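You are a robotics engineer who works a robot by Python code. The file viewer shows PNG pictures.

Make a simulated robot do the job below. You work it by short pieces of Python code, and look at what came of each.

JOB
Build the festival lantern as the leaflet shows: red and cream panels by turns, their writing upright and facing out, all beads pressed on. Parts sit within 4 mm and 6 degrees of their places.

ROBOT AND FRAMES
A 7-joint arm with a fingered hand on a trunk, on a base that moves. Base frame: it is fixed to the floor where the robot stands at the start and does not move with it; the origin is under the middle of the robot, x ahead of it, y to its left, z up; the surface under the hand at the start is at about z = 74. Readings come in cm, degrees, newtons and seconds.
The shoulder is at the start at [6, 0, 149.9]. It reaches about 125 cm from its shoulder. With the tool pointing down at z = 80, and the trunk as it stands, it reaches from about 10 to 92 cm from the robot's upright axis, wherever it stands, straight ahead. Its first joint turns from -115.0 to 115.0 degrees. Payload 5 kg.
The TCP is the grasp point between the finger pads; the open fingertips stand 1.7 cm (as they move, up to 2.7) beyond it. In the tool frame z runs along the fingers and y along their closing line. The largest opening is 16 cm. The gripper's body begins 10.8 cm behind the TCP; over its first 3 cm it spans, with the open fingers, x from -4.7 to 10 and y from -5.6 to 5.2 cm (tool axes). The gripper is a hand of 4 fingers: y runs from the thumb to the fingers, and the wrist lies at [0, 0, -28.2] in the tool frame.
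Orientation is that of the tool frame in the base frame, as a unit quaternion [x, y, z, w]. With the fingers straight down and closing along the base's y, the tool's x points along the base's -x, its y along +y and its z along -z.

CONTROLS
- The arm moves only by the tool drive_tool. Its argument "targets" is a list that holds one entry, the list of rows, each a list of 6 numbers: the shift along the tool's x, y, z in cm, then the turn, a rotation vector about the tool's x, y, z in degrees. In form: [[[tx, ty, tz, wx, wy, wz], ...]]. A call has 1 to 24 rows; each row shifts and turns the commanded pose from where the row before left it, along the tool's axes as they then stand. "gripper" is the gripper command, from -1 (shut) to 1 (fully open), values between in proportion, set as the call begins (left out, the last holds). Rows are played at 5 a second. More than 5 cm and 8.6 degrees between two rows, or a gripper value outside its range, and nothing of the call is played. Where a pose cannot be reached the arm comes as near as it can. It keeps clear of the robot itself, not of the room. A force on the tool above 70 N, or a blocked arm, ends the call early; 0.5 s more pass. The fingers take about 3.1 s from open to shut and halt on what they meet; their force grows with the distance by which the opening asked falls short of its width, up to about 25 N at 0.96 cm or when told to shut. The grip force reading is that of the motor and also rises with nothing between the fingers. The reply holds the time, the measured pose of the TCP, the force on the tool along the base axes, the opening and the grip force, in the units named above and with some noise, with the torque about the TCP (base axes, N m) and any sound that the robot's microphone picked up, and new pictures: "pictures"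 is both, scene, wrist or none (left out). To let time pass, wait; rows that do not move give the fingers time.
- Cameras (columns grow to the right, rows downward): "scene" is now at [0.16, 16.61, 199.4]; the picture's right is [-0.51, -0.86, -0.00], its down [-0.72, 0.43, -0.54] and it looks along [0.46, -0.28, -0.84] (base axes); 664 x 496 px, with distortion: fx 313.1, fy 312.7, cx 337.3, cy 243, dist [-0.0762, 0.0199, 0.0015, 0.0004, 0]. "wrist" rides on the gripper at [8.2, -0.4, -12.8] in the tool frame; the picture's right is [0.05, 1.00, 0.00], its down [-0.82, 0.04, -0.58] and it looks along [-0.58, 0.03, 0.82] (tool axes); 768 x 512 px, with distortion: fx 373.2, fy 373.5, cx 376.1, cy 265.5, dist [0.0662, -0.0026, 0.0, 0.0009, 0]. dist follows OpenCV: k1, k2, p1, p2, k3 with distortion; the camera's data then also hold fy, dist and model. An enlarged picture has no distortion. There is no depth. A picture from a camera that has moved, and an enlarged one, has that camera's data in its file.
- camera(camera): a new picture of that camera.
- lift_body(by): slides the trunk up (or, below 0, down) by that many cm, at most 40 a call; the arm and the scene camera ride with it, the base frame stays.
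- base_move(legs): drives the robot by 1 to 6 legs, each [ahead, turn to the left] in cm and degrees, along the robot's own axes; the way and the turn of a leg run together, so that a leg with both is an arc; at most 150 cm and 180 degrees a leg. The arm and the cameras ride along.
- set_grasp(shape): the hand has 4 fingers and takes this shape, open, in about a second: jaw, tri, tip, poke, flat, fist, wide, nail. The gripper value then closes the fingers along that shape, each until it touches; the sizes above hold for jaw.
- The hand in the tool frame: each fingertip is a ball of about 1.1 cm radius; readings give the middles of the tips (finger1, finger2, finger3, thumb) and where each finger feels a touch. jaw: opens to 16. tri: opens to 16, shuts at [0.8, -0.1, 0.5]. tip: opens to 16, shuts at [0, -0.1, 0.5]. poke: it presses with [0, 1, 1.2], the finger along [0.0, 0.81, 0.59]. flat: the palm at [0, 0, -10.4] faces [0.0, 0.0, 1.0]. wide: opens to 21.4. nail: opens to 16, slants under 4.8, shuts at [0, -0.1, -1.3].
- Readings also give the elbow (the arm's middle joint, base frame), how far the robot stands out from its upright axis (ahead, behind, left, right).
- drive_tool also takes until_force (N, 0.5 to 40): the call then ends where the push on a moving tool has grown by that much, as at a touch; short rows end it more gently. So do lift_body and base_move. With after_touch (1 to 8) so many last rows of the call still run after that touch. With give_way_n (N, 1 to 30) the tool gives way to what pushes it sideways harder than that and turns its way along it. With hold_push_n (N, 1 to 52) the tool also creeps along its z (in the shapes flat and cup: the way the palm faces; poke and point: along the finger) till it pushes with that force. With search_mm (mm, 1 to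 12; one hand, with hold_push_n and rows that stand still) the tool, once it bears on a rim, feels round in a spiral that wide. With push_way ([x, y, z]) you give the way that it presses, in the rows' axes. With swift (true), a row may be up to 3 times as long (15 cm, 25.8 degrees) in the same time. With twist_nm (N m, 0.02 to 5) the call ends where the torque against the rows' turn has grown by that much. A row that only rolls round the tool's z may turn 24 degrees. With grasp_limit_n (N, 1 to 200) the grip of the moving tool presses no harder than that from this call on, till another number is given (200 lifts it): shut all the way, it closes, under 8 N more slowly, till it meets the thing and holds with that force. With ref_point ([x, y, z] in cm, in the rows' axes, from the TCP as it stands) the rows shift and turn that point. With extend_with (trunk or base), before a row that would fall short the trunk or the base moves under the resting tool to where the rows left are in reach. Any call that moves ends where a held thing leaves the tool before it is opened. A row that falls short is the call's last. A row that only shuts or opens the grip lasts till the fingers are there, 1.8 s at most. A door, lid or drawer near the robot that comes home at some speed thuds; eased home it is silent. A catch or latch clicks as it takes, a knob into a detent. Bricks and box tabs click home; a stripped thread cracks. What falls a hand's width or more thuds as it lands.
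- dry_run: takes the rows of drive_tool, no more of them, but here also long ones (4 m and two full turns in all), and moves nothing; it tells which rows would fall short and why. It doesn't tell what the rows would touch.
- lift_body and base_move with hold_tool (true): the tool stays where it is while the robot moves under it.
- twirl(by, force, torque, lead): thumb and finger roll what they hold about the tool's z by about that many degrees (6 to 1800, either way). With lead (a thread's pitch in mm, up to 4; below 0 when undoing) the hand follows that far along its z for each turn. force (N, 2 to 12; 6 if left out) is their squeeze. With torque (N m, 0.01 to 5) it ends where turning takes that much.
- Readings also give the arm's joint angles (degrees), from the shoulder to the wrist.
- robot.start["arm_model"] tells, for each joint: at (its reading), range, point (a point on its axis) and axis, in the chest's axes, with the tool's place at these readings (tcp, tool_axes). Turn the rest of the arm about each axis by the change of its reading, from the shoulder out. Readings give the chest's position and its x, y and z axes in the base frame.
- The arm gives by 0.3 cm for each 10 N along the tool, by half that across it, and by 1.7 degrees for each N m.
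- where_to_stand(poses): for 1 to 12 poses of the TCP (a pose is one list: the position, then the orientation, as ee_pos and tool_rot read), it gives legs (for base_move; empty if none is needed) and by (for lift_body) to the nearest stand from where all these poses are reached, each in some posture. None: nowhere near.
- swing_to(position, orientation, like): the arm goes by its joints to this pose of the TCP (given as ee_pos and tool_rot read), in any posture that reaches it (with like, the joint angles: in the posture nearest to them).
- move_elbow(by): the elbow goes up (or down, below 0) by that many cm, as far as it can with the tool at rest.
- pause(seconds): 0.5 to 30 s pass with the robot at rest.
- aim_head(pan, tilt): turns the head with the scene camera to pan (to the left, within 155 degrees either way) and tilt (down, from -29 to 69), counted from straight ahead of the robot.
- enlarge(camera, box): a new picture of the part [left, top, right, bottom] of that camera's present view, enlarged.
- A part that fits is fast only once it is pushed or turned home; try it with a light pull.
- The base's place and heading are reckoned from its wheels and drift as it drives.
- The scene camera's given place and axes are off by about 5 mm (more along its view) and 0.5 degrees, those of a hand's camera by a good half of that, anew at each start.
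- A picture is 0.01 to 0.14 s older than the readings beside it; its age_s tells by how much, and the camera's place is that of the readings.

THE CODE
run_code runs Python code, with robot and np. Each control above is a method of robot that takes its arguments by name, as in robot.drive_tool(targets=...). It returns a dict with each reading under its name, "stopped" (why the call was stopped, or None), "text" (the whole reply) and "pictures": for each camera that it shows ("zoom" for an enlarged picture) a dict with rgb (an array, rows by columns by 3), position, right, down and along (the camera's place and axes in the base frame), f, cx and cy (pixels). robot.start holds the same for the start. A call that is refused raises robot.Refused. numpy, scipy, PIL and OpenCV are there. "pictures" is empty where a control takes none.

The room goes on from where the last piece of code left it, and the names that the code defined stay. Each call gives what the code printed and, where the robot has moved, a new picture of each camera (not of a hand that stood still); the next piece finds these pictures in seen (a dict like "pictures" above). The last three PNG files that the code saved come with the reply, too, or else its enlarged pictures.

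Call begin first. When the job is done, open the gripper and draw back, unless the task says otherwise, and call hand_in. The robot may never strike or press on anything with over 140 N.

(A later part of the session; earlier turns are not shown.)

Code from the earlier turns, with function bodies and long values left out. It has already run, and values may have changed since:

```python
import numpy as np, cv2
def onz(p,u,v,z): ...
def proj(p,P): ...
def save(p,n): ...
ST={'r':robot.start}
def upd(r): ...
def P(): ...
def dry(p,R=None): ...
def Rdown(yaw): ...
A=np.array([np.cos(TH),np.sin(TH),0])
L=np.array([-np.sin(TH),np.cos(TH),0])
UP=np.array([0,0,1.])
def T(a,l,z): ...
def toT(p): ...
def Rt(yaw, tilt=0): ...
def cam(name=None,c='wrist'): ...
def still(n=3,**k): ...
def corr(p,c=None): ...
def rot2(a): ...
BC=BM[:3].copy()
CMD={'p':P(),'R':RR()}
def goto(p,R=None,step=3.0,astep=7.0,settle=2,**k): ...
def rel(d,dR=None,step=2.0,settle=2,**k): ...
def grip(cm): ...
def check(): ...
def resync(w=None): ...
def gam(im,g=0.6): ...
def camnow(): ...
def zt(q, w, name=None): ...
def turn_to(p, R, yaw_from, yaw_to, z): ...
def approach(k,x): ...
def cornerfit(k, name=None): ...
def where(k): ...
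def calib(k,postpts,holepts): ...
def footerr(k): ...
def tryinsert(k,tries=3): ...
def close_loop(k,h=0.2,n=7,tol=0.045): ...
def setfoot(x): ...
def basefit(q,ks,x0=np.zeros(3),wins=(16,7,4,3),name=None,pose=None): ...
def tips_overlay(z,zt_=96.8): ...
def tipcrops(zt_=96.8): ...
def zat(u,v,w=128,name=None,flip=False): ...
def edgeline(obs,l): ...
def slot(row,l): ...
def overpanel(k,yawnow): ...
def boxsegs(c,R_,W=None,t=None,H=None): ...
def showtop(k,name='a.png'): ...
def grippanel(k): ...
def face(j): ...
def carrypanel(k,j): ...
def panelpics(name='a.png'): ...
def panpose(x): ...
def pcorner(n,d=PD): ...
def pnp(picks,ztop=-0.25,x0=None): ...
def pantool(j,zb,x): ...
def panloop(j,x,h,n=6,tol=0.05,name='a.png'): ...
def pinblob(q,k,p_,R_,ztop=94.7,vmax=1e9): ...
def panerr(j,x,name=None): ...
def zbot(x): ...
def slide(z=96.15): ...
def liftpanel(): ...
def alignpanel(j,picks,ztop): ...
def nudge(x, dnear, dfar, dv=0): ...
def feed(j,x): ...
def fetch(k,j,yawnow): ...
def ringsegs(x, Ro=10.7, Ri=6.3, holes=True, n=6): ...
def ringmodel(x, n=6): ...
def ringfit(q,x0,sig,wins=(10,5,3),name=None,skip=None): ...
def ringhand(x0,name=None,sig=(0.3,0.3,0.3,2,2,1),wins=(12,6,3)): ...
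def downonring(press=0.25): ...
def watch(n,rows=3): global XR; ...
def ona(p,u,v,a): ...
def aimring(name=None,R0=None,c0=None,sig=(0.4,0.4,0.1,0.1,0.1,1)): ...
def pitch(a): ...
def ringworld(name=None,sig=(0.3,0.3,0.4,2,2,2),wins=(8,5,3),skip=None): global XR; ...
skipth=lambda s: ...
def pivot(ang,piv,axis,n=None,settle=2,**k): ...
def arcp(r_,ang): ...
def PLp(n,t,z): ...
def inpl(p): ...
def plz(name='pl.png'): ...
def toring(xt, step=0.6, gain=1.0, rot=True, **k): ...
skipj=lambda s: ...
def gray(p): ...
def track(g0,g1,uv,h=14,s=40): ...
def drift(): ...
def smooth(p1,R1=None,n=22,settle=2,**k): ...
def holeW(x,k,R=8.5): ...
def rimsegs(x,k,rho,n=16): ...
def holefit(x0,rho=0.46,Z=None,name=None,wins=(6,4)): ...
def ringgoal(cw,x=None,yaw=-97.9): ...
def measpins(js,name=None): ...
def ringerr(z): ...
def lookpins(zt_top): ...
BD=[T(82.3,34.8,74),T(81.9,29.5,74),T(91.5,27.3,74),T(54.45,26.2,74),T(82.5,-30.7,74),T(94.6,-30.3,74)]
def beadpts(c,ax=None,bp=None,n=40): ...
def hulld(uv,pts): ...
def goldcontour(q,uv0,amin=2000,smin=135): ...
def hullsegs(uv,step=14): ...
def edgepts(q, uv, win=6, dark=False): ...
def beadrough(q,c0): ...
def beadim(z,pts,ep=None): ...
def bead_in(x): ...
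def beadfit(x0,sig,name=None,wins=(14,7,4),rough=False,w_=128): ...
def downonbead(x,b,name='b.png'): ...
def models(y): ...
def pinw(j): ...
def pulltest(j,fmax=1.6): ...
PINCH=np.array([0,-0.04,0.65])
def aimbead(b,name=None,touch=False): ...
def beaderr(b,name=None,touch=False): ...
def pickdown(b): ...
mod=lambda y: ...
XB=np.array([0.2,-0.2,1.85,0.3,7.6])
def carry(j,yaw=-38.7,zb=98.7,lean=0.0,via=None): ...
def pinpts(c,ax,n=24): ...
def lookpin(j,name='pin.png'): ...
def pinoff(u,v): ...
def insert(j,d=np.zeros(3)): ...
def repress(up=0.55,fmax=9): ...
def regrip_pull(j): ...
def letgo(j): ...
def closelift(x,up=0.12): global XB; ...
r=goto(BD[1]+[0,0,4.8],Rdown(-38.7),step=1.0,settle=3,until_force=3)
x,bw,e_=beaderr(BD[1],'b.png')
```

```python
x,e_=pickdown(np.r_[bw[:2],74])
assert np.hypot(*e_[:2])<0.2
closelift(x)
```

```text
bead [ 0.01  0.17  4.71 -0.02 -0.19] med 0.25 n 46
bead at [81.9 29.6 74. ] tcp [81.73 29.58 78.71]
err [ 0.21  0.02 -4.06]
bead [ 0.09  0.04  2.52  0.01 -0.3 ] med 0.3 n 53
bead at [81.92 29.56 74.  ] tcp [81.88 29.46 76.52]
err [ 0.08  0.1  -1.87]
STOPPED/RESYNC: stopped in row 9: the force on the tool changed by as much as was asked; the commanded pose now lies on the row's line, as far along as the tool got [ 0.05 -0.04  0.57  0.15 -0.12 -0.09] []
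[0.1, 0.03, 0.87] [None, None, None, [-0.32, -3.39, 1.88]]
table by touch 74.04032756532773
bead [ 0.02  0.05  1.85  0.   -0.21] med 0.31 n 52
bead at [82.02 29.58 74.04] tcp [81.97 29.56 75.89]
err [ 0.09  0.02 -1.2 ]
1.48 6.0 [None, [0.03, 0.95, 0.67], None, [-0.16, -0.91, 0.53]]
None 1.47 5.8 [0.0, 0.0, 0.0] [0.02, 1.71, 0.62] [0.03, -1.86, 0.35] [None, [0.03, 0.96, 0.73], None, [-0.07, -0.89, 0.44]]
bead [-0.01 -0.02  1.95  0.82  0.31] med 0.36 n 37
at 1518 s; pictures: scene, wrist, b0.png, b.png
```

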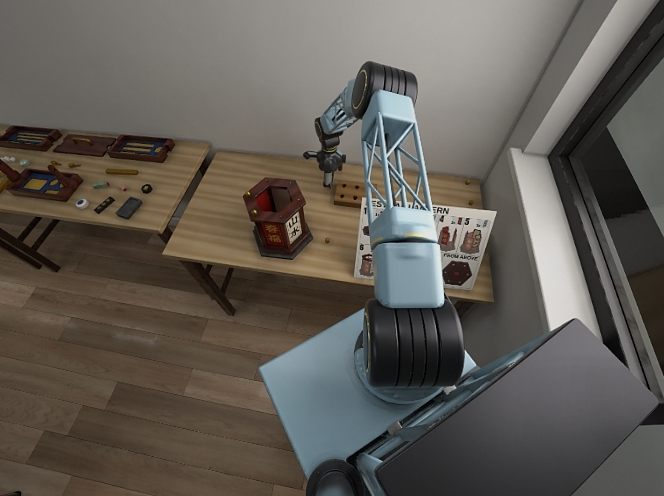

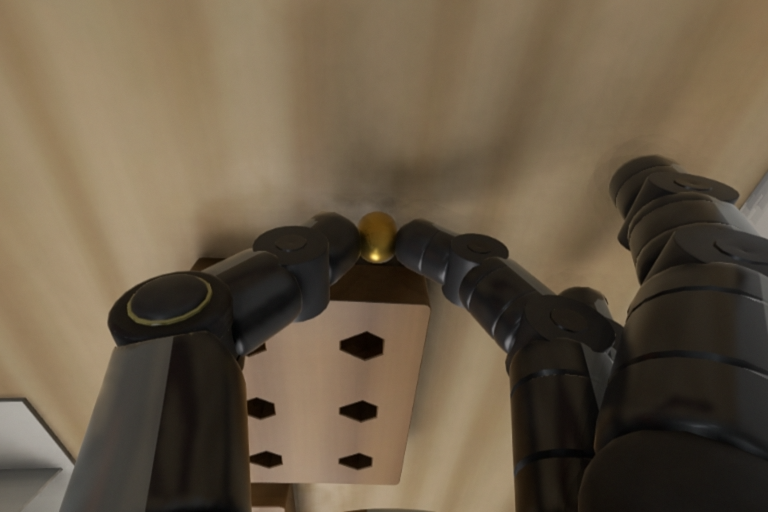

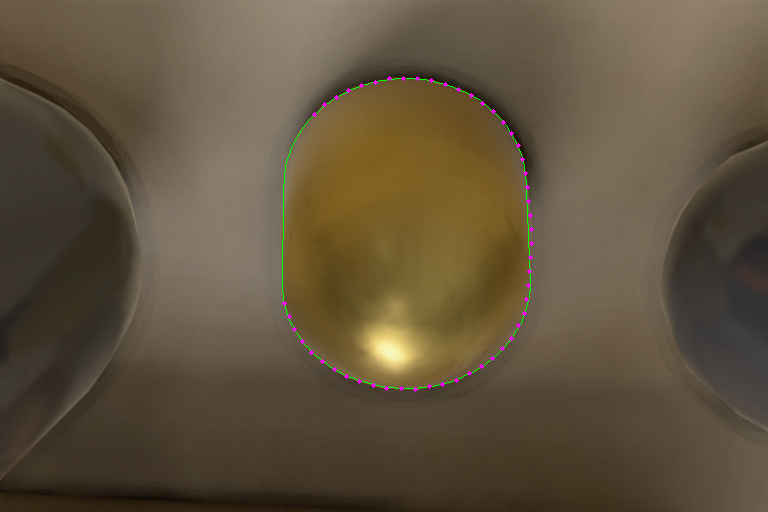

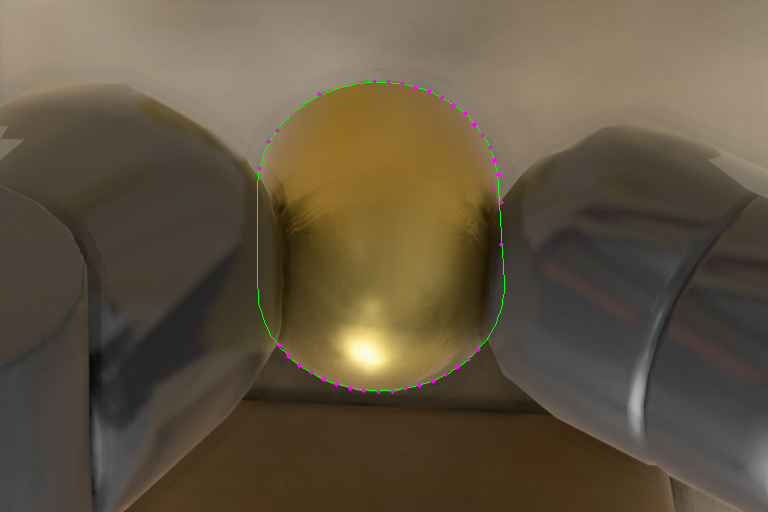

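```python
carry(2,-38.7,zb=98.9)
x=beadfit(XB,[0.3,0.3,0.004,1,1],'b.png')
z=lookpin(2)
```

```text
None 1.47 6.1 [0.02, 1.71, 0.62] [0.03, -1.86, 0.35] [None, [0.13, 0.94, 0.57], None, [-0.1, -0.89, 0.44]]
bead [ 0.   -0.01  1.95  0.45 -0.15] med 0.21 n 21
pin(model)-bead [ 0.09 -0.02  0.  ] height 2.95 tip px 375 283
at 1528 s; pictures: scene, wrist, b.png, pin.png
```

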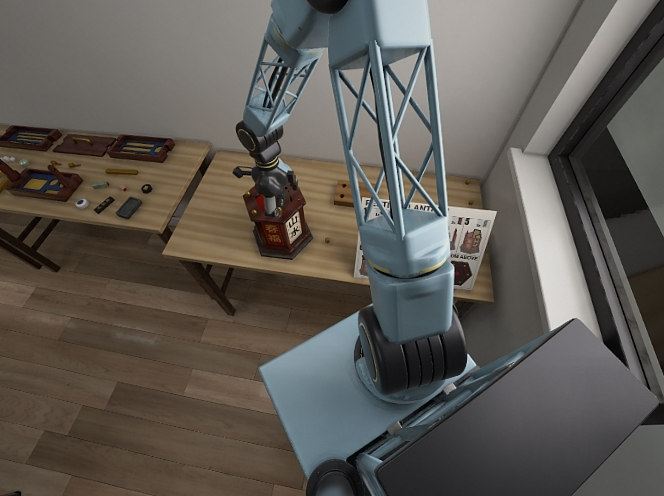

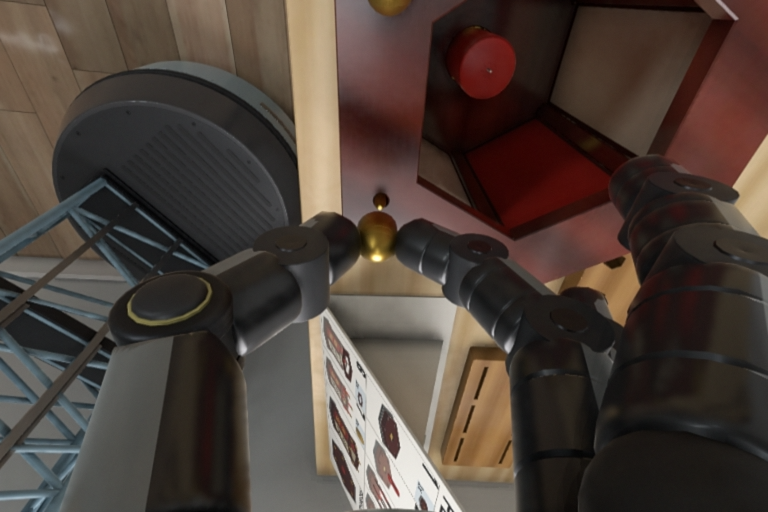

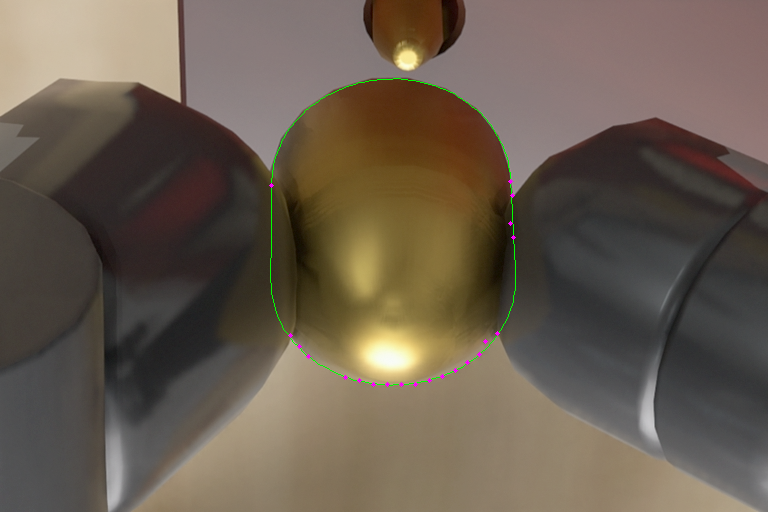

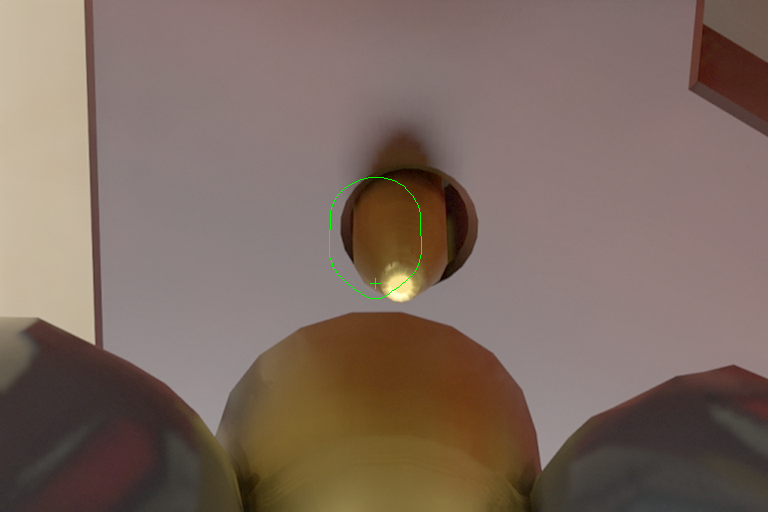

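```python
d=pinoff(400,287)
r=rel(d*1.0-1.1*UP,step=0.3,settle=3,until_force=2.5); print(r['stopped'])
z=lookpin(2)
```

```text
pin - bead [ 0.16 -0.02  0.  ]
None
pin(model)-bead [ 0.09 -0.03  0.  ] height 1.88 tip px 375 287
at 1530 s; pictures: scene, wrist, pin.png
```

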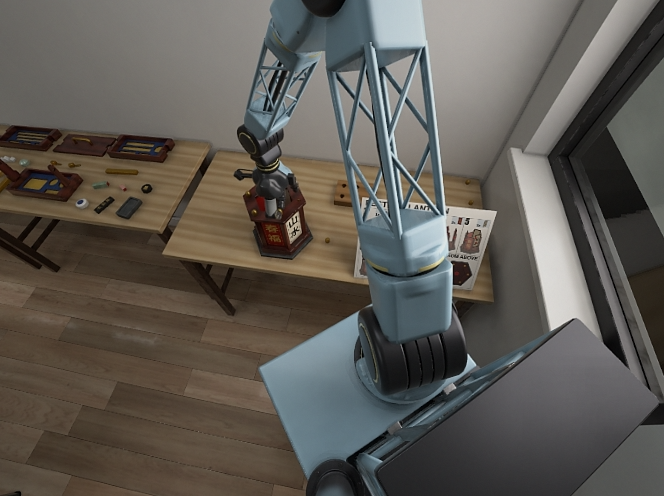

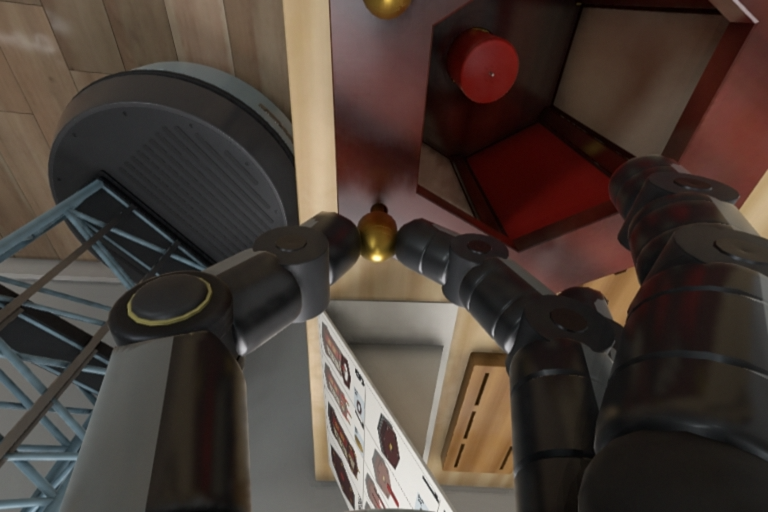

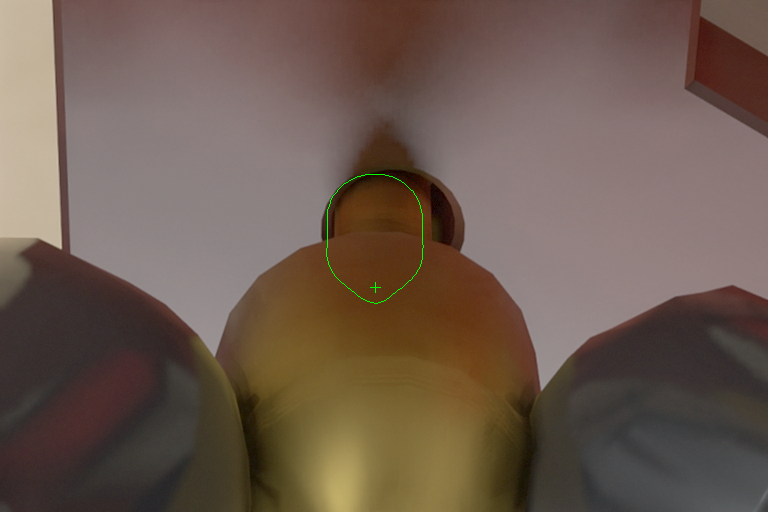

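```python
ok=insert(2,0.7*pinoff(383,294))
```

```text
pin - bead [ 0.05 -0.04  0.  ]
stage 1 None [-0.8, -0.3, 0.0] height 0.15 [None, [0.11, 0.96, 0.6], None, [-0.13, -0.87, 0.52]]
[-0.26, 0.29, 0.41] height 0.12 6.0 [None, [0.08, 0.9, 0.58], None, [-0.07, -0.91, 0.58]]
SOUND ['heard: snap']
[-0.41, 0.31, 1.51] height 0.1 5.8 [None, [0.08, 0.86, 0.73], None, [-0.11, -0.93, 0.48]]
[-0.19, 0.08, 3.26] height 0.09 5.7 [None, [0.11, 0.88, 0.7], None, [-0.15, -0.92, 0.52]]
[-0.03, 0.12, 5.28] height 0.1 5.1 [None, [0.06, 0.82, 0.64], None, [-0.09, -0.91, 0.52]]
snap True
bead [-0.01  0.01  1.94  0.21  2.76] med 0.42 n 43
at 1539 s; pictures: scene, wrist, b.png
```

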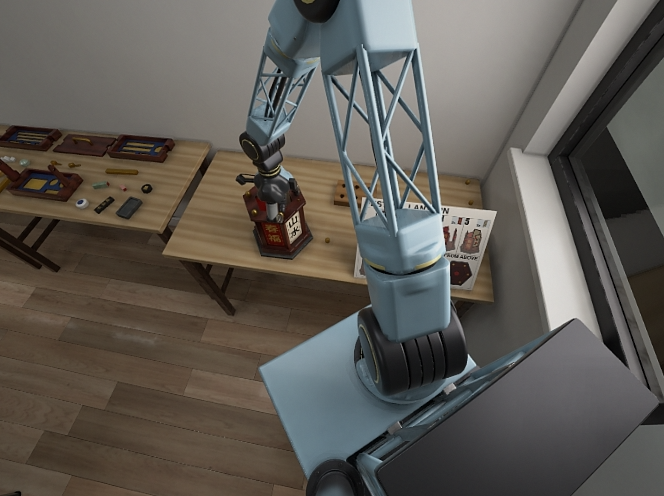

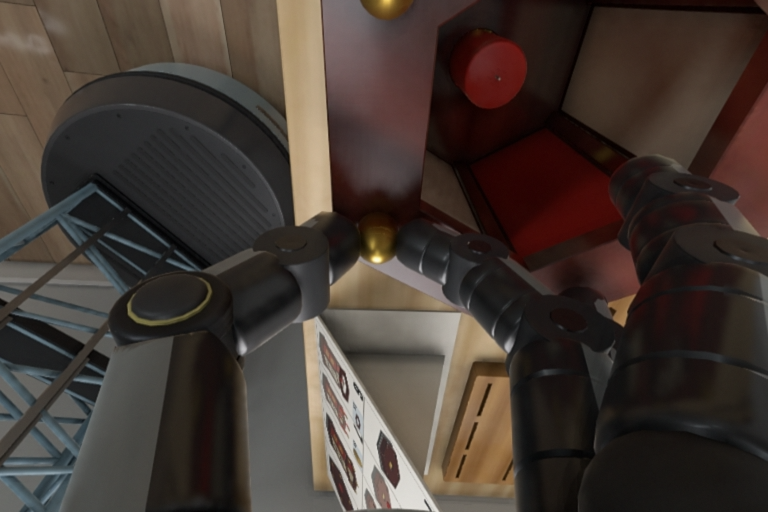

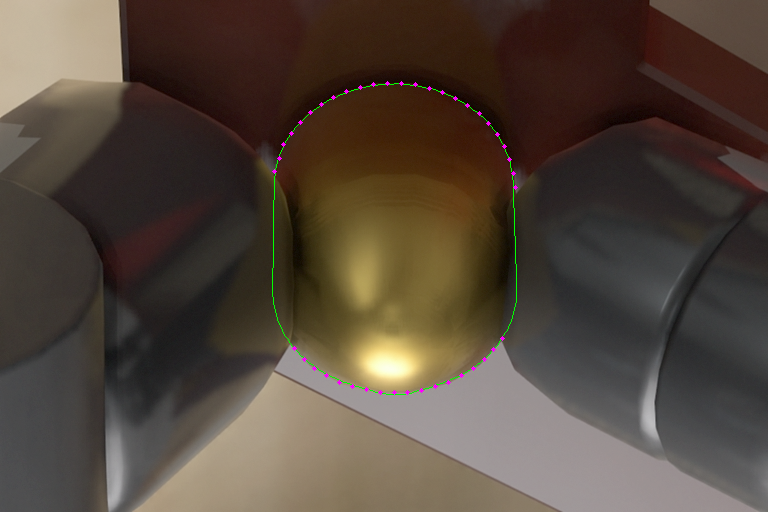

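```python
r=rel([0,0,0.15],settle=1)
o=pulltest(2,1.2); letgo(2)
r=rel([0,0,3.0],step=1.5,settle=0)
r=goto(T(62,22,112),Rdown(-38.7),step=2.5,settle=2)
s=robot.camera(camera='scene')['pictures']['scene']; w,p_,R_=camnow()
uv=proj(s,p_+R_.apply([0,0,-14])); print(uv)
z=robot.enlarge(camera='scene',box=[float(uv[0]-80),float(uv[1]-60),float(uv[0]+80),float(uv[1]+60)])['pictures']['zoom']; save(gam(z['rgb'],0.6),'hand.png')
q=corr(w); save(gam(w['rgb'],0.7),'w.png')
```

```text
pull [(1.57, 2.1), (0.26, 1.97), (-1.54, 2.11)]
STOPPED/RESYNC: stopped in row 7: the force on the tool changed by as much as was asked; the commanded pose now lies on the row's line, as far along as the tool got [-0.05 -0.    0.26 -0.23  0.27 -0.09] []
3.56 [-0.09, 0.0, 0.45]
[345.57 111.67]
at 1551 s; pictures: scene, wrist, b.png, hand.png, w.png
```

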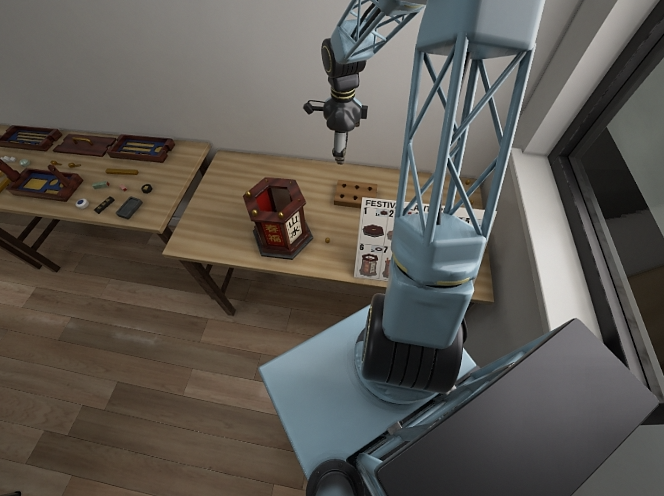

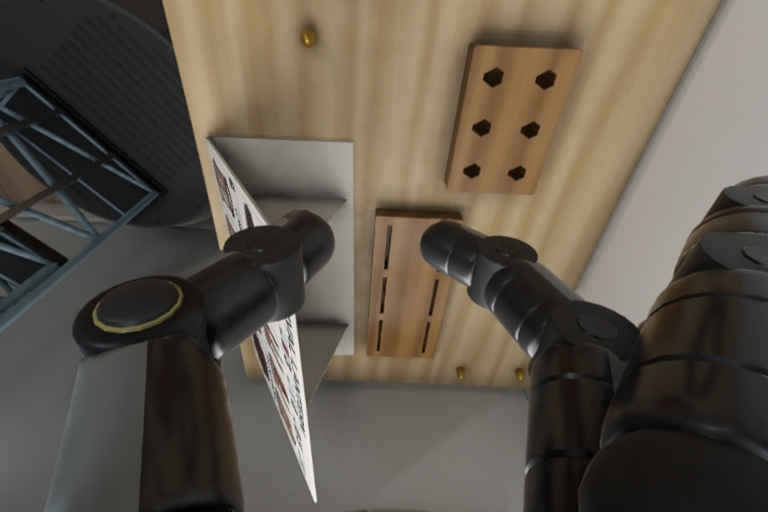

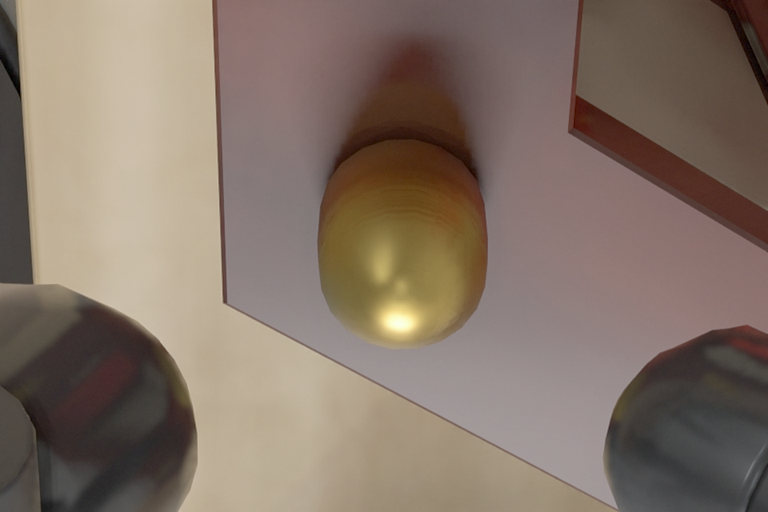

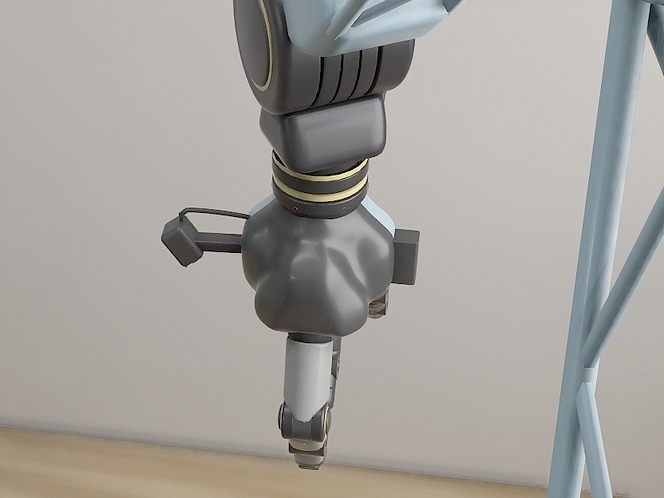

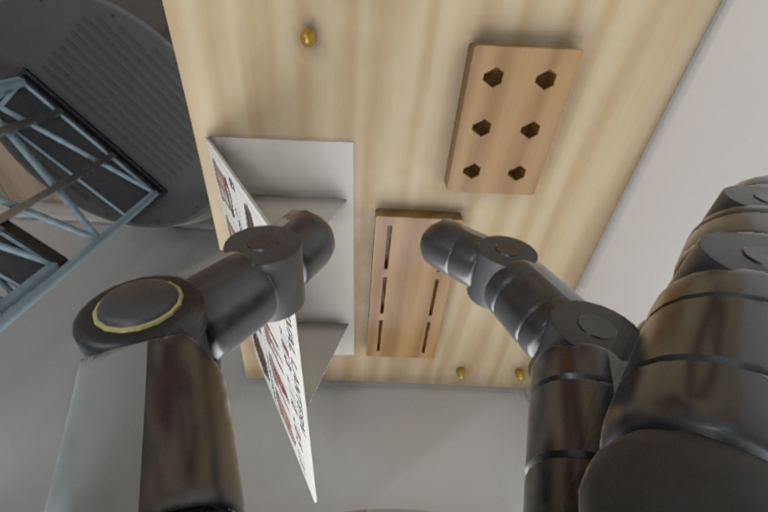

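```python
def handgrid(axis,name):
    s=robot.camera(camera='scene')['pictures']['scene']; w,p_,R_=camnow(); uv=proj(s,p_+R_.apply([0,0,-16]))
    z=robot.enlarge(camera='scene',box=[float(uv[0]-80),float(uv[1]-62),float(uv[0]+80),float(uv[1]+58)])['pictures']['zoom']
    im=gam(z['rgb'],0.6).copy(); e_=np.eye(3)[axis]
    for zz in range(0,-33,-4):
        for xx in range(-12,15,2):
            u,v=proj(z,p_+R_.apply(xx*e_+[0,0,zz])); cv2.circle(im,(int(u),int(v)),2,(255,0,0) if xx==0 else (0,200,0),-1)
        u,v=proj(z,p_+R_.apply(15*e_+[0,0,zz])); cv2.putText(im,str(zz),(int(u),int(v)),0,0.4,(0,0,255),1)
    save(cv2.resize(im,None,fx=1.5,fy=1.5),name)
handgrid(0,'hx.png')
for nm,(u,v,zz) in dict(front_bottom=(208,138,74.2),foot_back=(353,142,74.2),bead5=(460,369,74),bead6=(519,371,74),tabR=(400,382,74)).items(): print(nm,toT(onz(q,u,v,zz)))
r=goto(T(62,22,112),Rdown(-128.7),step=2.5,astep=7,settle=2)
handgrid(1,'hy.png')
```

```text
front_bottom [40.42 14.31 74.2 ]
foot_back [59.47 14.76 74.2 ]
bead5 [ 81.91 -31.12  74.  ]
bead6 [ 94.07 -31.12  74.  ]
tabR [ 69.86 -35.84  74.  ]
at 1555 s; pictures: scene, wrist, hx.png, hy.png
```

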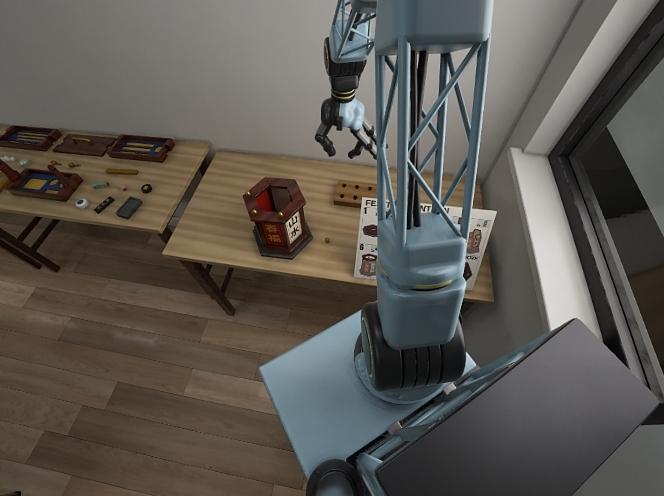

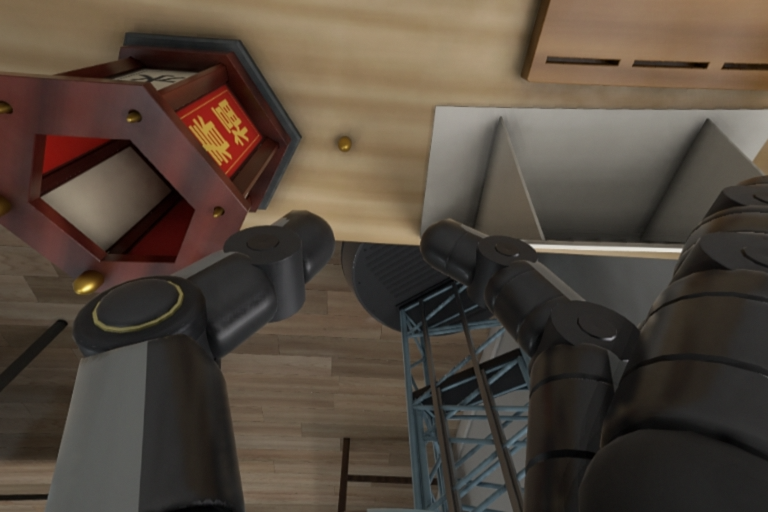

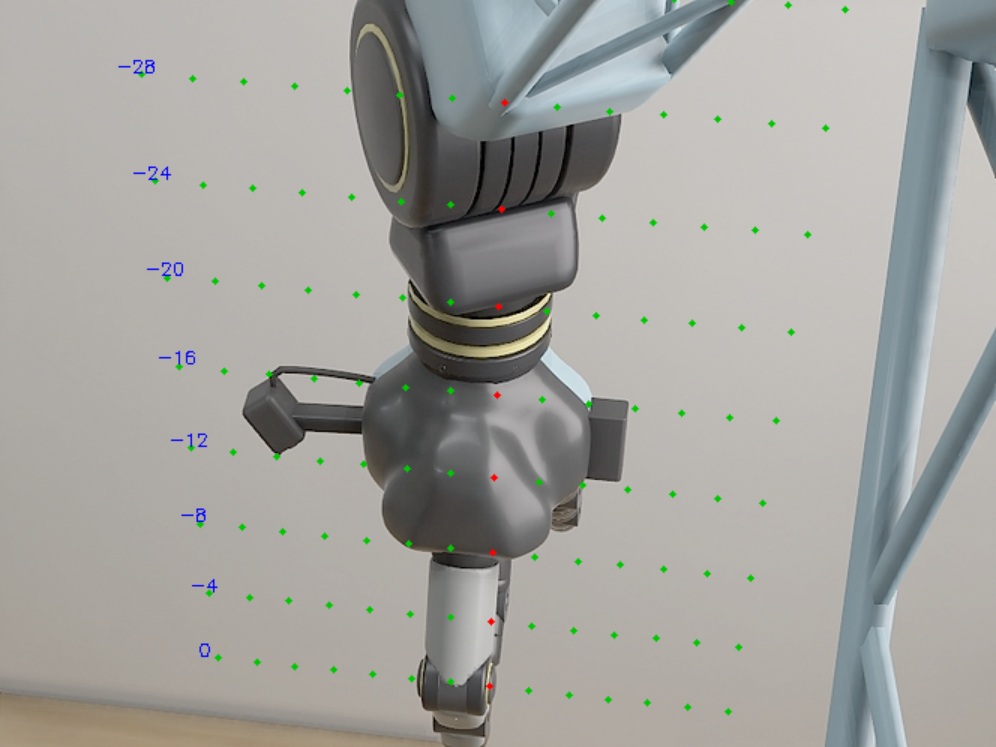

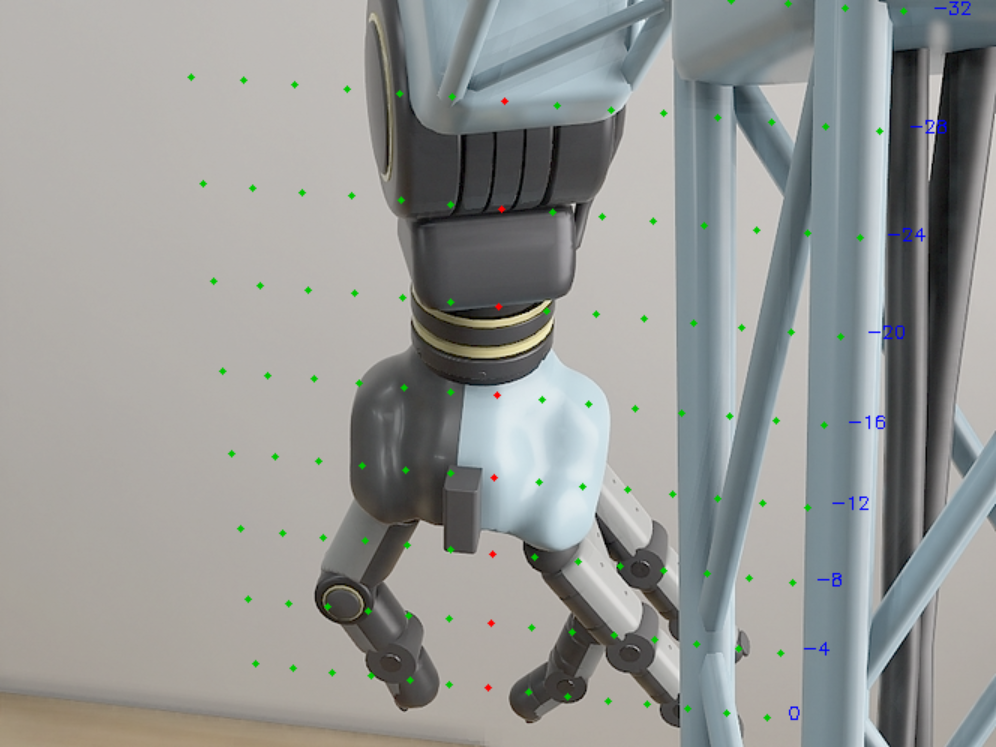

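```python
q2=corr(cam()); print('foot back-left',toT(onz(q2,436,107,74.3)),'foot left edge',toT(onz(q2,423,200,74.3)))
sc=robot.camera(camera='scene')['pictures']['scene']
LF=[T(40.4,14.6,74.2),T(55.9,15.2,100.3)]
for l_ in (14.6,15.2,15.7): print(l_,proj(q,T(55.9,l_,100.3)),proj(q2,T(55.9,l_,100.3)),proj(sc,T(55.9,l_,100.3)))
def boxpts(x0,x1,y0,y1,z0,z1,s=1.0):
    g=np.array(np.meshgrid(*[np.linspace(a,b,max(2,int((b-a)/s)+1)) for a,b in ((x0,x1),(y0,y1),(z0,z1))])).reshape(3,-1).T
    m=(g[:,0]==x0)|(g[:,0]==x1)|(g[:,1]==y0)|(g[:,1]==y1)|(g[:,2]==z0)|(g[:,2]==z1); return np.c_[g[m],np.zeros(m.sum())]
def caps(a,b,r,n=6): return np.c_[np.linspace(a,b,n),np.full(n,r)]
HM={'palm':boxpts(-5,5,-5.6,5.2,-16.7,-10.4),'block':boxpts(-6.6,-5,-1.4,0.8,-15.6,-12.2),'cam':boxpts(5,10.1,-2.9,2.1,-15,-11.2),
 'neck':caps([0,0,-17],[0,0,-20],3.1),'blk':caps([0,0,-22],[0,0,-24],4.4),'wrist':caps([0,0,-28.2],[0,0,-28.2],6.3,1),
 'thumb':np.vstack([caps([0,-3.2,0.4],[0,-7.2,-4.3],1.5),caps([0,-7.2,-4.3],[0,-4,-10.4],1.7)]),
 'f2':np.vstack([caps([0,3,0.6],[0,6.5,-5],1.3),caps([0,6.5,-5],[0,4,-10.4],1.4)]),
 'spare':np.vstack([caps([s_,y_,z_],[s_,4,-10.4],1.25,8) for s_ in (-3,3) for y_,z_ in ((12.5,-1.4),(9.5,0.4))])}
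NH=np.array([rot2(22.1+60*k)[:,0] for k in range(6)])
def dprism(p,ap,z0,z1):
    dh=((p[:,:2]-BC[:2])@NH.T).max(1)-ap; dz=np.maximum(z0-p[:,2],p[:,2]-z1)
    return np.where((dh>0)&(dz>0),np.hypot(dh,dz),np.maximum(dh,dz))
def dleaf(p,lL=15.4):
    a=p@A; l=p@L; z=p[:,2]; e0=np.array([40.4,74.2]); e1=np.array([55.9,100.3]); t=np.clip(((np.c_[a,z]-e0)@(e1-e0))/((e1-e0)@(e1-e0)),0,1)
    dp=np.linalg.norm(np.c_[a,z]-e0-t[:,None]*(e1-e0),axis=1)-0.3; dl=np.maximum(np.maximum(l-lL,-29.5-l),0)
    df=np.sqrt(np.maximum(np.maximum(a-59.8,40.4-a),0)**2+dl**2+np.maximum(z-74.5,0)**2)
    return np.minimum(np.hypot(np.maximum(dp,0),dl),df)
def clear(p,R,extra=None):
    out={}
    for k,h in HM.items():
        w_=p+R.apply(h[:,:3]); dl=np.min([dprism(w_,9.3,94.7,95.9),dprism(w_,8.5,74,98.1),dprism(w_,9.25,74,78.2),dprism(w_,10.35,74,75.65)],0)-h[:,3]
        out[k+'/lantern']=dl.min(); out[k+'/leaf']=(dleaf(w_)-h[:,3]).min()
        if extra: out[k+'/wall']=(extra(w_)-h[:,3]).min()
    return sorted([(round(float(v),1),k) for k,v in out.items()])[:3]
res=[]
for yaw in np.arange(-180,180,7.5):
    for lean in (-15,-10,-5,0,5,10,15):
        R_=Rt(yaw,lean); c_=clear(BD[3]+[0,0,1.2]-R_.apply(PINCH),R_); res.append((c_[0][0],yaw,lean,c_))
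for r_ in sorted(res,key=lambda r:-r[0])[:14]: print(r_)
```

```text
foot back-left [59.1  14.64 74.3 ] foot left edge [46.34 14.69 74.3 ]
14.6 [292.57 247.39] [473.75 234.69] [364.98 197.44]
15.2 [291.88 240.81] [465.85 234.39] [363.09 197.22]
15.7 [291.29 235.21] [459.28 234.13] [361.51 197.03]
(2.2, np.float64(165.0), -5, [(2.2, 'spare/leaf'), (2.3, 'block/lantern'), (2.7, 'palm/lantern')])
(1.9, np.float64(150.0), -5, [(1.9, 'block/lantern'), (2.9, 'wrist/leaf'), (3.2, 'palm/lantern')])
(1.8, np.float64(142.5), -5, [(1.8, 'block/lantern'), (2.2, 'cam/leaf'), (2.9, 'wrist/leaf')])
(1.8, np.float64(157.5), -5, [(1.8, 'block/lantern'), (2.9, 'palm/lantern'), (2.9, 'wrist/leaf')])
(1.8, np.float64(172.5), -5, [(1.8, 'spare/leaf'), (2.4, 'palm/lantern'), (2.8, 'block/lantern')])
(1.6, np.float64(120.0), 0, [(1.6, 'cam/leaf'), (1.7, 'block/lantern'), (1.8, 'blk/lantern')])
(1.6, np.float64(165.0), 0, [(1.6, 'block/lantern'), (1.8, 'blk/lantern'), (1.8, 'palm/lantern')])
(1.4, np.float64(172.5), 0, [(1.4, 'palm/lantern'), (1.8, 'blk/lantern'), (1.8, 'spare/leaf')])
(1.3, np.float64(-180.0), -5, [(1.3, 'spare/leaf'), (1.7, 'palm/lantern'), (2.7, 'thumb/lantern')])
(1.2, np.float64(-75.0), 15, [(1.2, 'cam/lantern'), (1.5, 'wrist/leaf'), (1.8, 'spare/leaf')])
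(1.1, np.float64(-82.5), 5, [(1.1, 'spare/leaf'), (1.3, 'cam/lantern'), (1.3, 'palm/lantern')])
(1.1, np.float64(127.5), 0, [(1.1, 'block/lantern'), (1.5, 'cam/leaf'), (1.8, 'blk/lantern')])
(1.1, np.float64(172.5), -10, [(1.1, 'wrist/leaf'), (1.5, 'spare/leaf'), (3.0, 'blk/leaf')])
(1.0, np.float64(-180.0), -10, [(1.0, 'spare/leaf'), (1.6, 'wrist/leaf'), (2.7, 'palm/lantern')])
at 1555 s; pictures: none, as the robot has not moved
```

```python
R4=Rt(161,-5); p4=BD[3]+[0,0,1.2]-R4.apply(PINCH); print(clear(p4,R4))
res=[]
for da in range(0,13,2):
    for dl in range(-4,5,1):
        o=da*A+dl*L
        path=[p4+o+h*UP for h in np.arange(3,30,2.0)]+[p4+o*f+3*UP for f in (0.75,0.5,0.25,0)]
        cs=[clear(p,R4)[0] for p in path]; res.append((min(cs[:-4]),min(cs[-4:-1]),cs[-1],da,dl))
for r_ in sorted(res,key=lambda r:-min(r[0][0],r[1][0]+0.8))[:6]: print(r_)
print([clear(p4+h*UP,R4)[0] for h in (0,1,2,3,5,8)])
```

```text
[(2.0, 'block/lantern'), (2.7, 'spare/leaf'), (2.9, 'palm/lantern')]
((2.5, 'spare/leaf'), (1.9, 'block/lantern'), (1.4, 'block/lantern'), 10, 0)
((2.5, 'spare/leaf'), (1.9, 'block/lantern'), (1.4, 'block/lantern'), 12, 0)
((3.5, 'spare/leaf'), (1.7, 'block/lantern'), (1.4, 'block/lantern'), 12, 1)
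((2.5, 'spare/leaf'), (1.6, 'block/lantern'), (1.4, 'block/lantern'), 8, 0)
((3.5, 'spare/leaf'), (1.6, 'block/lantern'), (1.4, 'block/lantern'), 10, 1)
((2.5, 'spare/leaf'), (1.5, 'block/lantern'), (1.4, 'block/lantern'), 6, 0)
[(2.0, 'block/lantern'), (2.0, 'block/lantern'), (1.6, 'block/lantern'), (1.4, 'block/lantern'), (1.3, 'block/lantern'), (1.1, 'cam/leaf')]
at 1555 s; pictures: none, as the robot has not moved
```

```python
pa=p4+10*A
turn_to(pa,R4,-128.7,161,112); print(ST['r']['joint angles'],ST['r']['elbow'])
print(dry(pa+3*UP,R4)); print(dry(p4,R4))
r=goto(pa+14*UP,R4,step=1.5,settle=1,until_force=4); print(r['stopped'])
r=goto(pa+3.2*UP,R4,step=1.0,settle=3,until_force=4); print(r['stopped'],r['joint angles'],toT(r['elbow']))
w=check()
```

```text
[67.7, 50.1, 70.4, 104.9, -48.5, 62.1, -141.3] [24.93, -34.45, 156.85]
every row is in reach
fingertips at the last pose, as now bent (base frame): [[54.1, -18.8, 80.0], [64.1, -18.9, 78.4], [56.1, -13.1, 80.6], [69.5, -20.8, 78.6]]
None
every row is in reach
fingertips at the last pose, as now bent (base frame): [[46.4, -12.5, 77.0], [56.3, -12.6, 75.4], [48.3, -6.9, 77.6], [61.8, -14.6, 75.6]]
None
None
None [55.0, 71.1, 46.5, 103.1, -72.1, 40.7, -129.3] [ 51.8   -6.9  139.19]
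cmd [64.6  26.36 79.07] read [64.83 26.43 79.12] cam [64.61 26.44 79.03] rot err cam [-0.02 -0.36 -0.04] F [-1.3, -0.1, -0.4] gap 3.57 0.1
at 1580 s; pictures: scene, wrist
```

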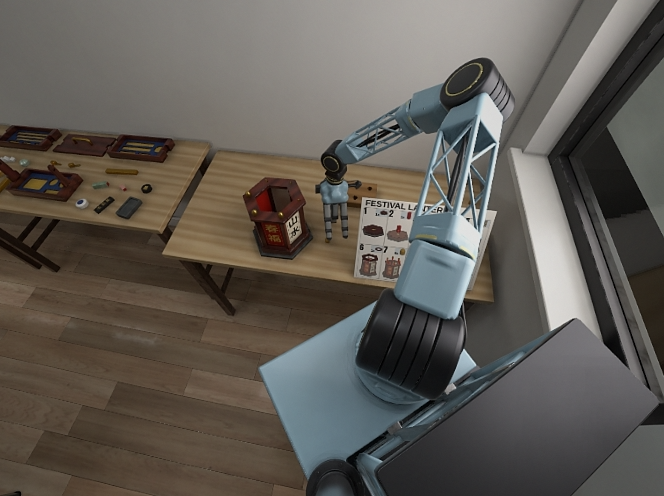

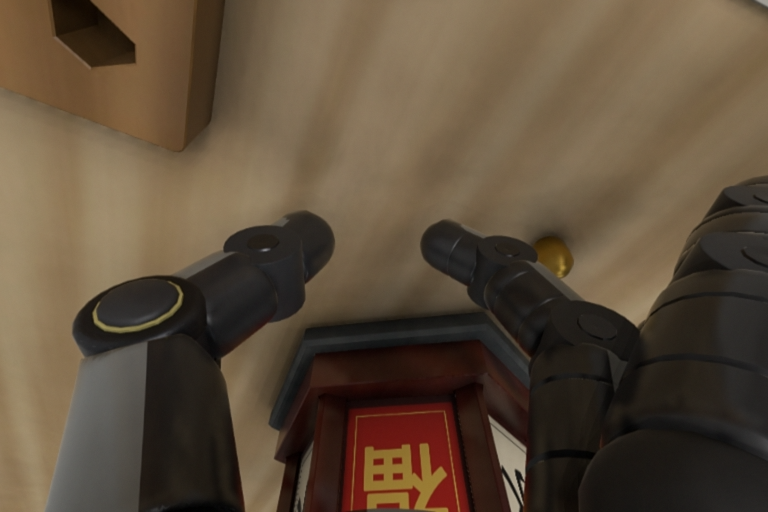

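```python
r=upd(robot.move_elbow(by=6)); print(toT(r['elbow']),r['joint angles'],toT(P()))
resync()
r=goto(p4+4*A+3.1*UP,R4,step=0.5,settle=2,until_force=3); print(r['stopped'],toT(r['elbow']))
s=robot.camera(camera='scene')['pictures']['scene']
z=robot.enlarge(camera='scene',box=[270,130,430,270])['pictures']['zoom']; save(gam(z['rgb'],0.7),'s.png')
```

```text
[ 50.95   0.93 144.6 ] [44.9, 63.6, 32.0, 103.1, -54.5, 29.1, -139.3] [64.55 26.29 79.14]
None [ 49.67   3.9  147.44]
at 1585 s; pictures: scene, wrist, s.png
```

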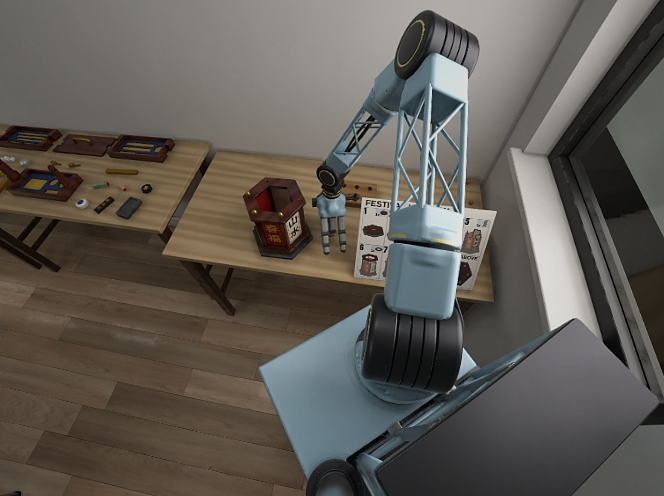

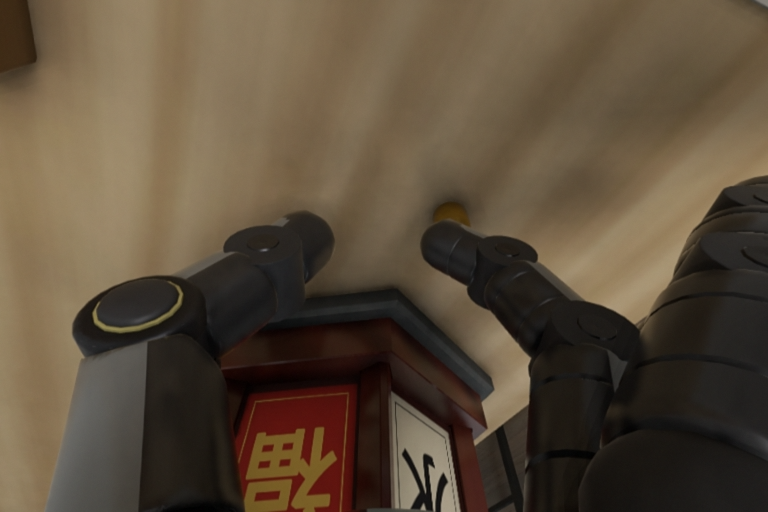

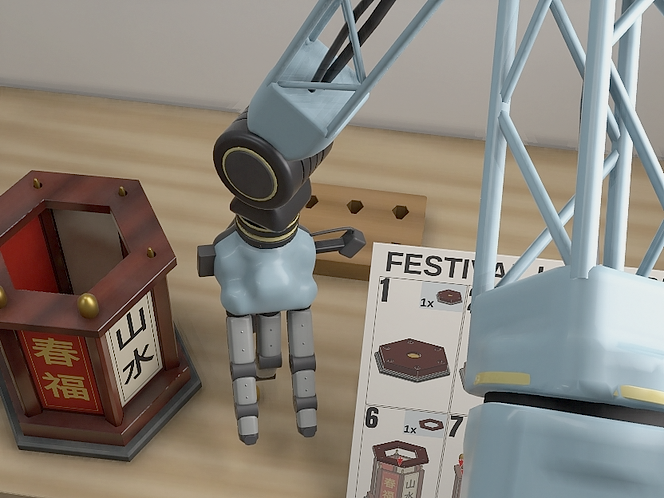

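```python
r=goto(p4+2.9*UP,R4,step=0.5,settle=3,until_force=3); print(r['stopped'])
assert not r['stopped']
x,e_=pickdown(BD[3])
s=robot.camera(camera='scene')['pictures']['scene']
z=robot.enlarge(camera='scene',box=[270,140,430,280])['pictures']['zoom']; save(gam(z['rgb'],0.7),'s.png')
```

```text
None
bead [0.52 0.13 4.79 0.23 4.62] med 0.79 n 55
bead at [54.23 26.1  74.  ] tcp [54.32 26.27 78.8 ]
err [-0.11 -0.24 -4.15]
bead [0.2  0.01 2.58 0.2  4.79] med 0.54 n 61
bead at [54.23 26.18 74.  ] tcp [54.26 26.16 76.59]
err [-0.04 -0.05 -1.95]
STOPPED/RESYNC: stopped in row 9: the force on the tool changed by as much as was asked; the commanded pose now lies on the row's line, as far along as the tool got [ 0.15 -0.03  0.85 -0.22  0.25  0.12] []
[-0.61, -0.14, 1.05] [None, None, None, [0.79, -3.45, 1.91]]
table by touch 74.20770031848267
bead [0.13 0.09 1.85 0.21 4.51] med 0.59 n 60
bead at [54.29 26.06 74.21] tcp [54.39 26.08 76.06]
err [-0.12 -0.08 -1.2 ]
table by touch 74.06618262157708
bead [ 0.18 -0.08  1.84  0.11  4.47] med 0.62 n 62
bead at [54.28 26.09 74.07] tcp [54.2  26.1  75.91]
err [ 0.06 -0.07 -1.2 ]
at 1593 s; pictures: scene, wrist, b0.png, s.png
```

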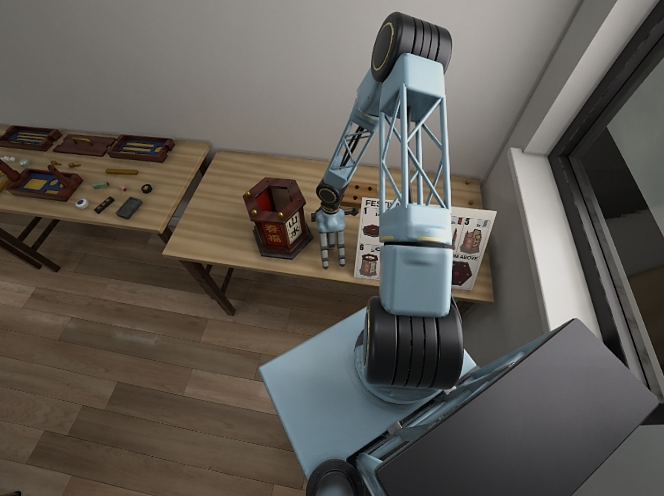

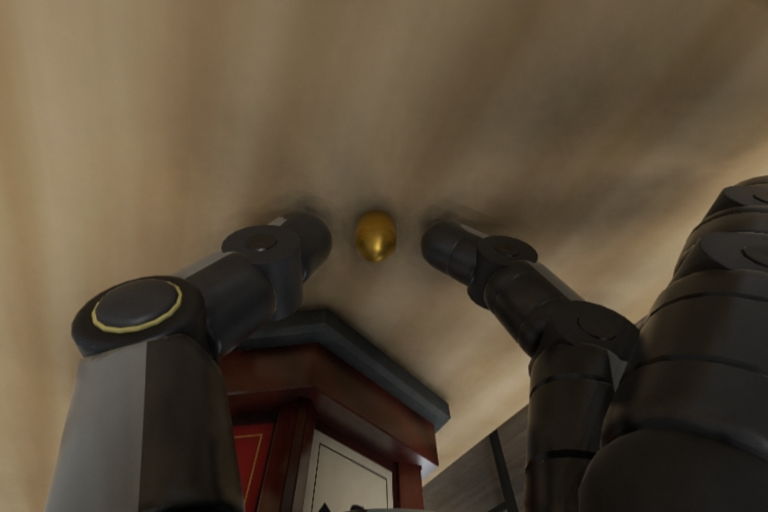

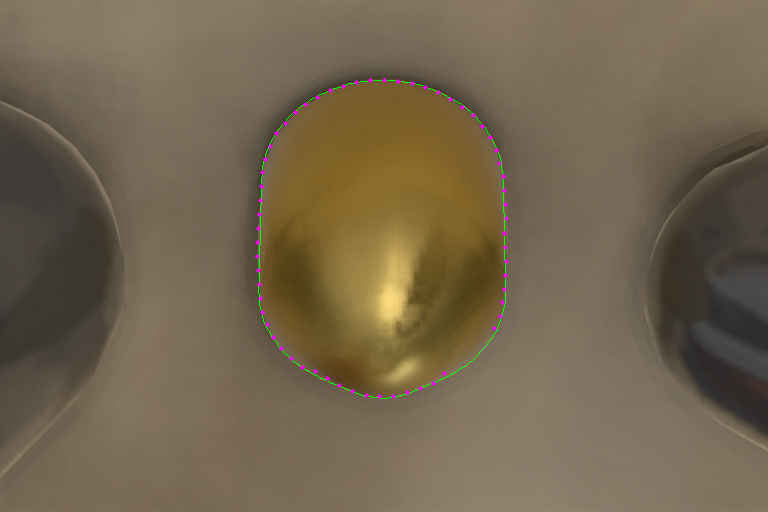

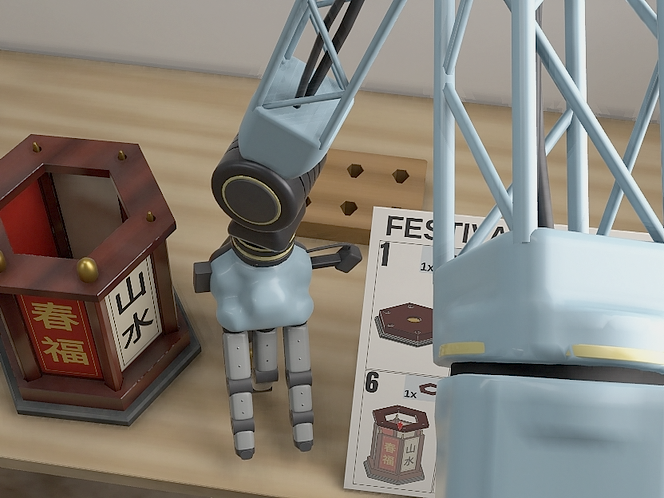

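```python
closelift(x)
assert ST['r']['grip_force']>4 and ST['r']['finger_gap']>0.8
r=smooth(CMD['p']+10*A+1.0*UP,n=22,settle=1,until_force=4); print(r['stopped'])
assert not r['stopped']
carry(3,161,zb=98.9,lean=-XB[4])
x=beadfit(XB,[0.3,0.3,0.004,1,1],'b.png')
z=lookpin(3)
```

```text
1.19 5.8 [None, [-0.06, 0.88, 0.73], None, [-0.28, -0.8, 0.63]]
None 1.19 5.9 [0.5, -0.5, 0.6] [-0.05, 1.65, 0.66] [0.0, -1.91, 0.45] [None, [-0.03, 0.97, 0.72], None, [-0.25, -0.83, 0.62]]
bead [ 0.1  -0.03  1.93 -1.31  4.33] med 0.78 n 26
None
None 1.19 6.1 [-0.05, 1.65, 0.66] [0.0, -1.91, 0.45] [None, [0.01, 0.93, 0.69], None, [-0.18, -0.76, 0.56]]
bead [ 0.04 -0.01  1.93  0.08  4.42] med 0.76 n 45
pin(model)-bead [ 0.03  0.02 -0.  ] height 2.96 tip px 390 292
at 1613 s; pictures: scene, wrist, b.png, pin.png
```

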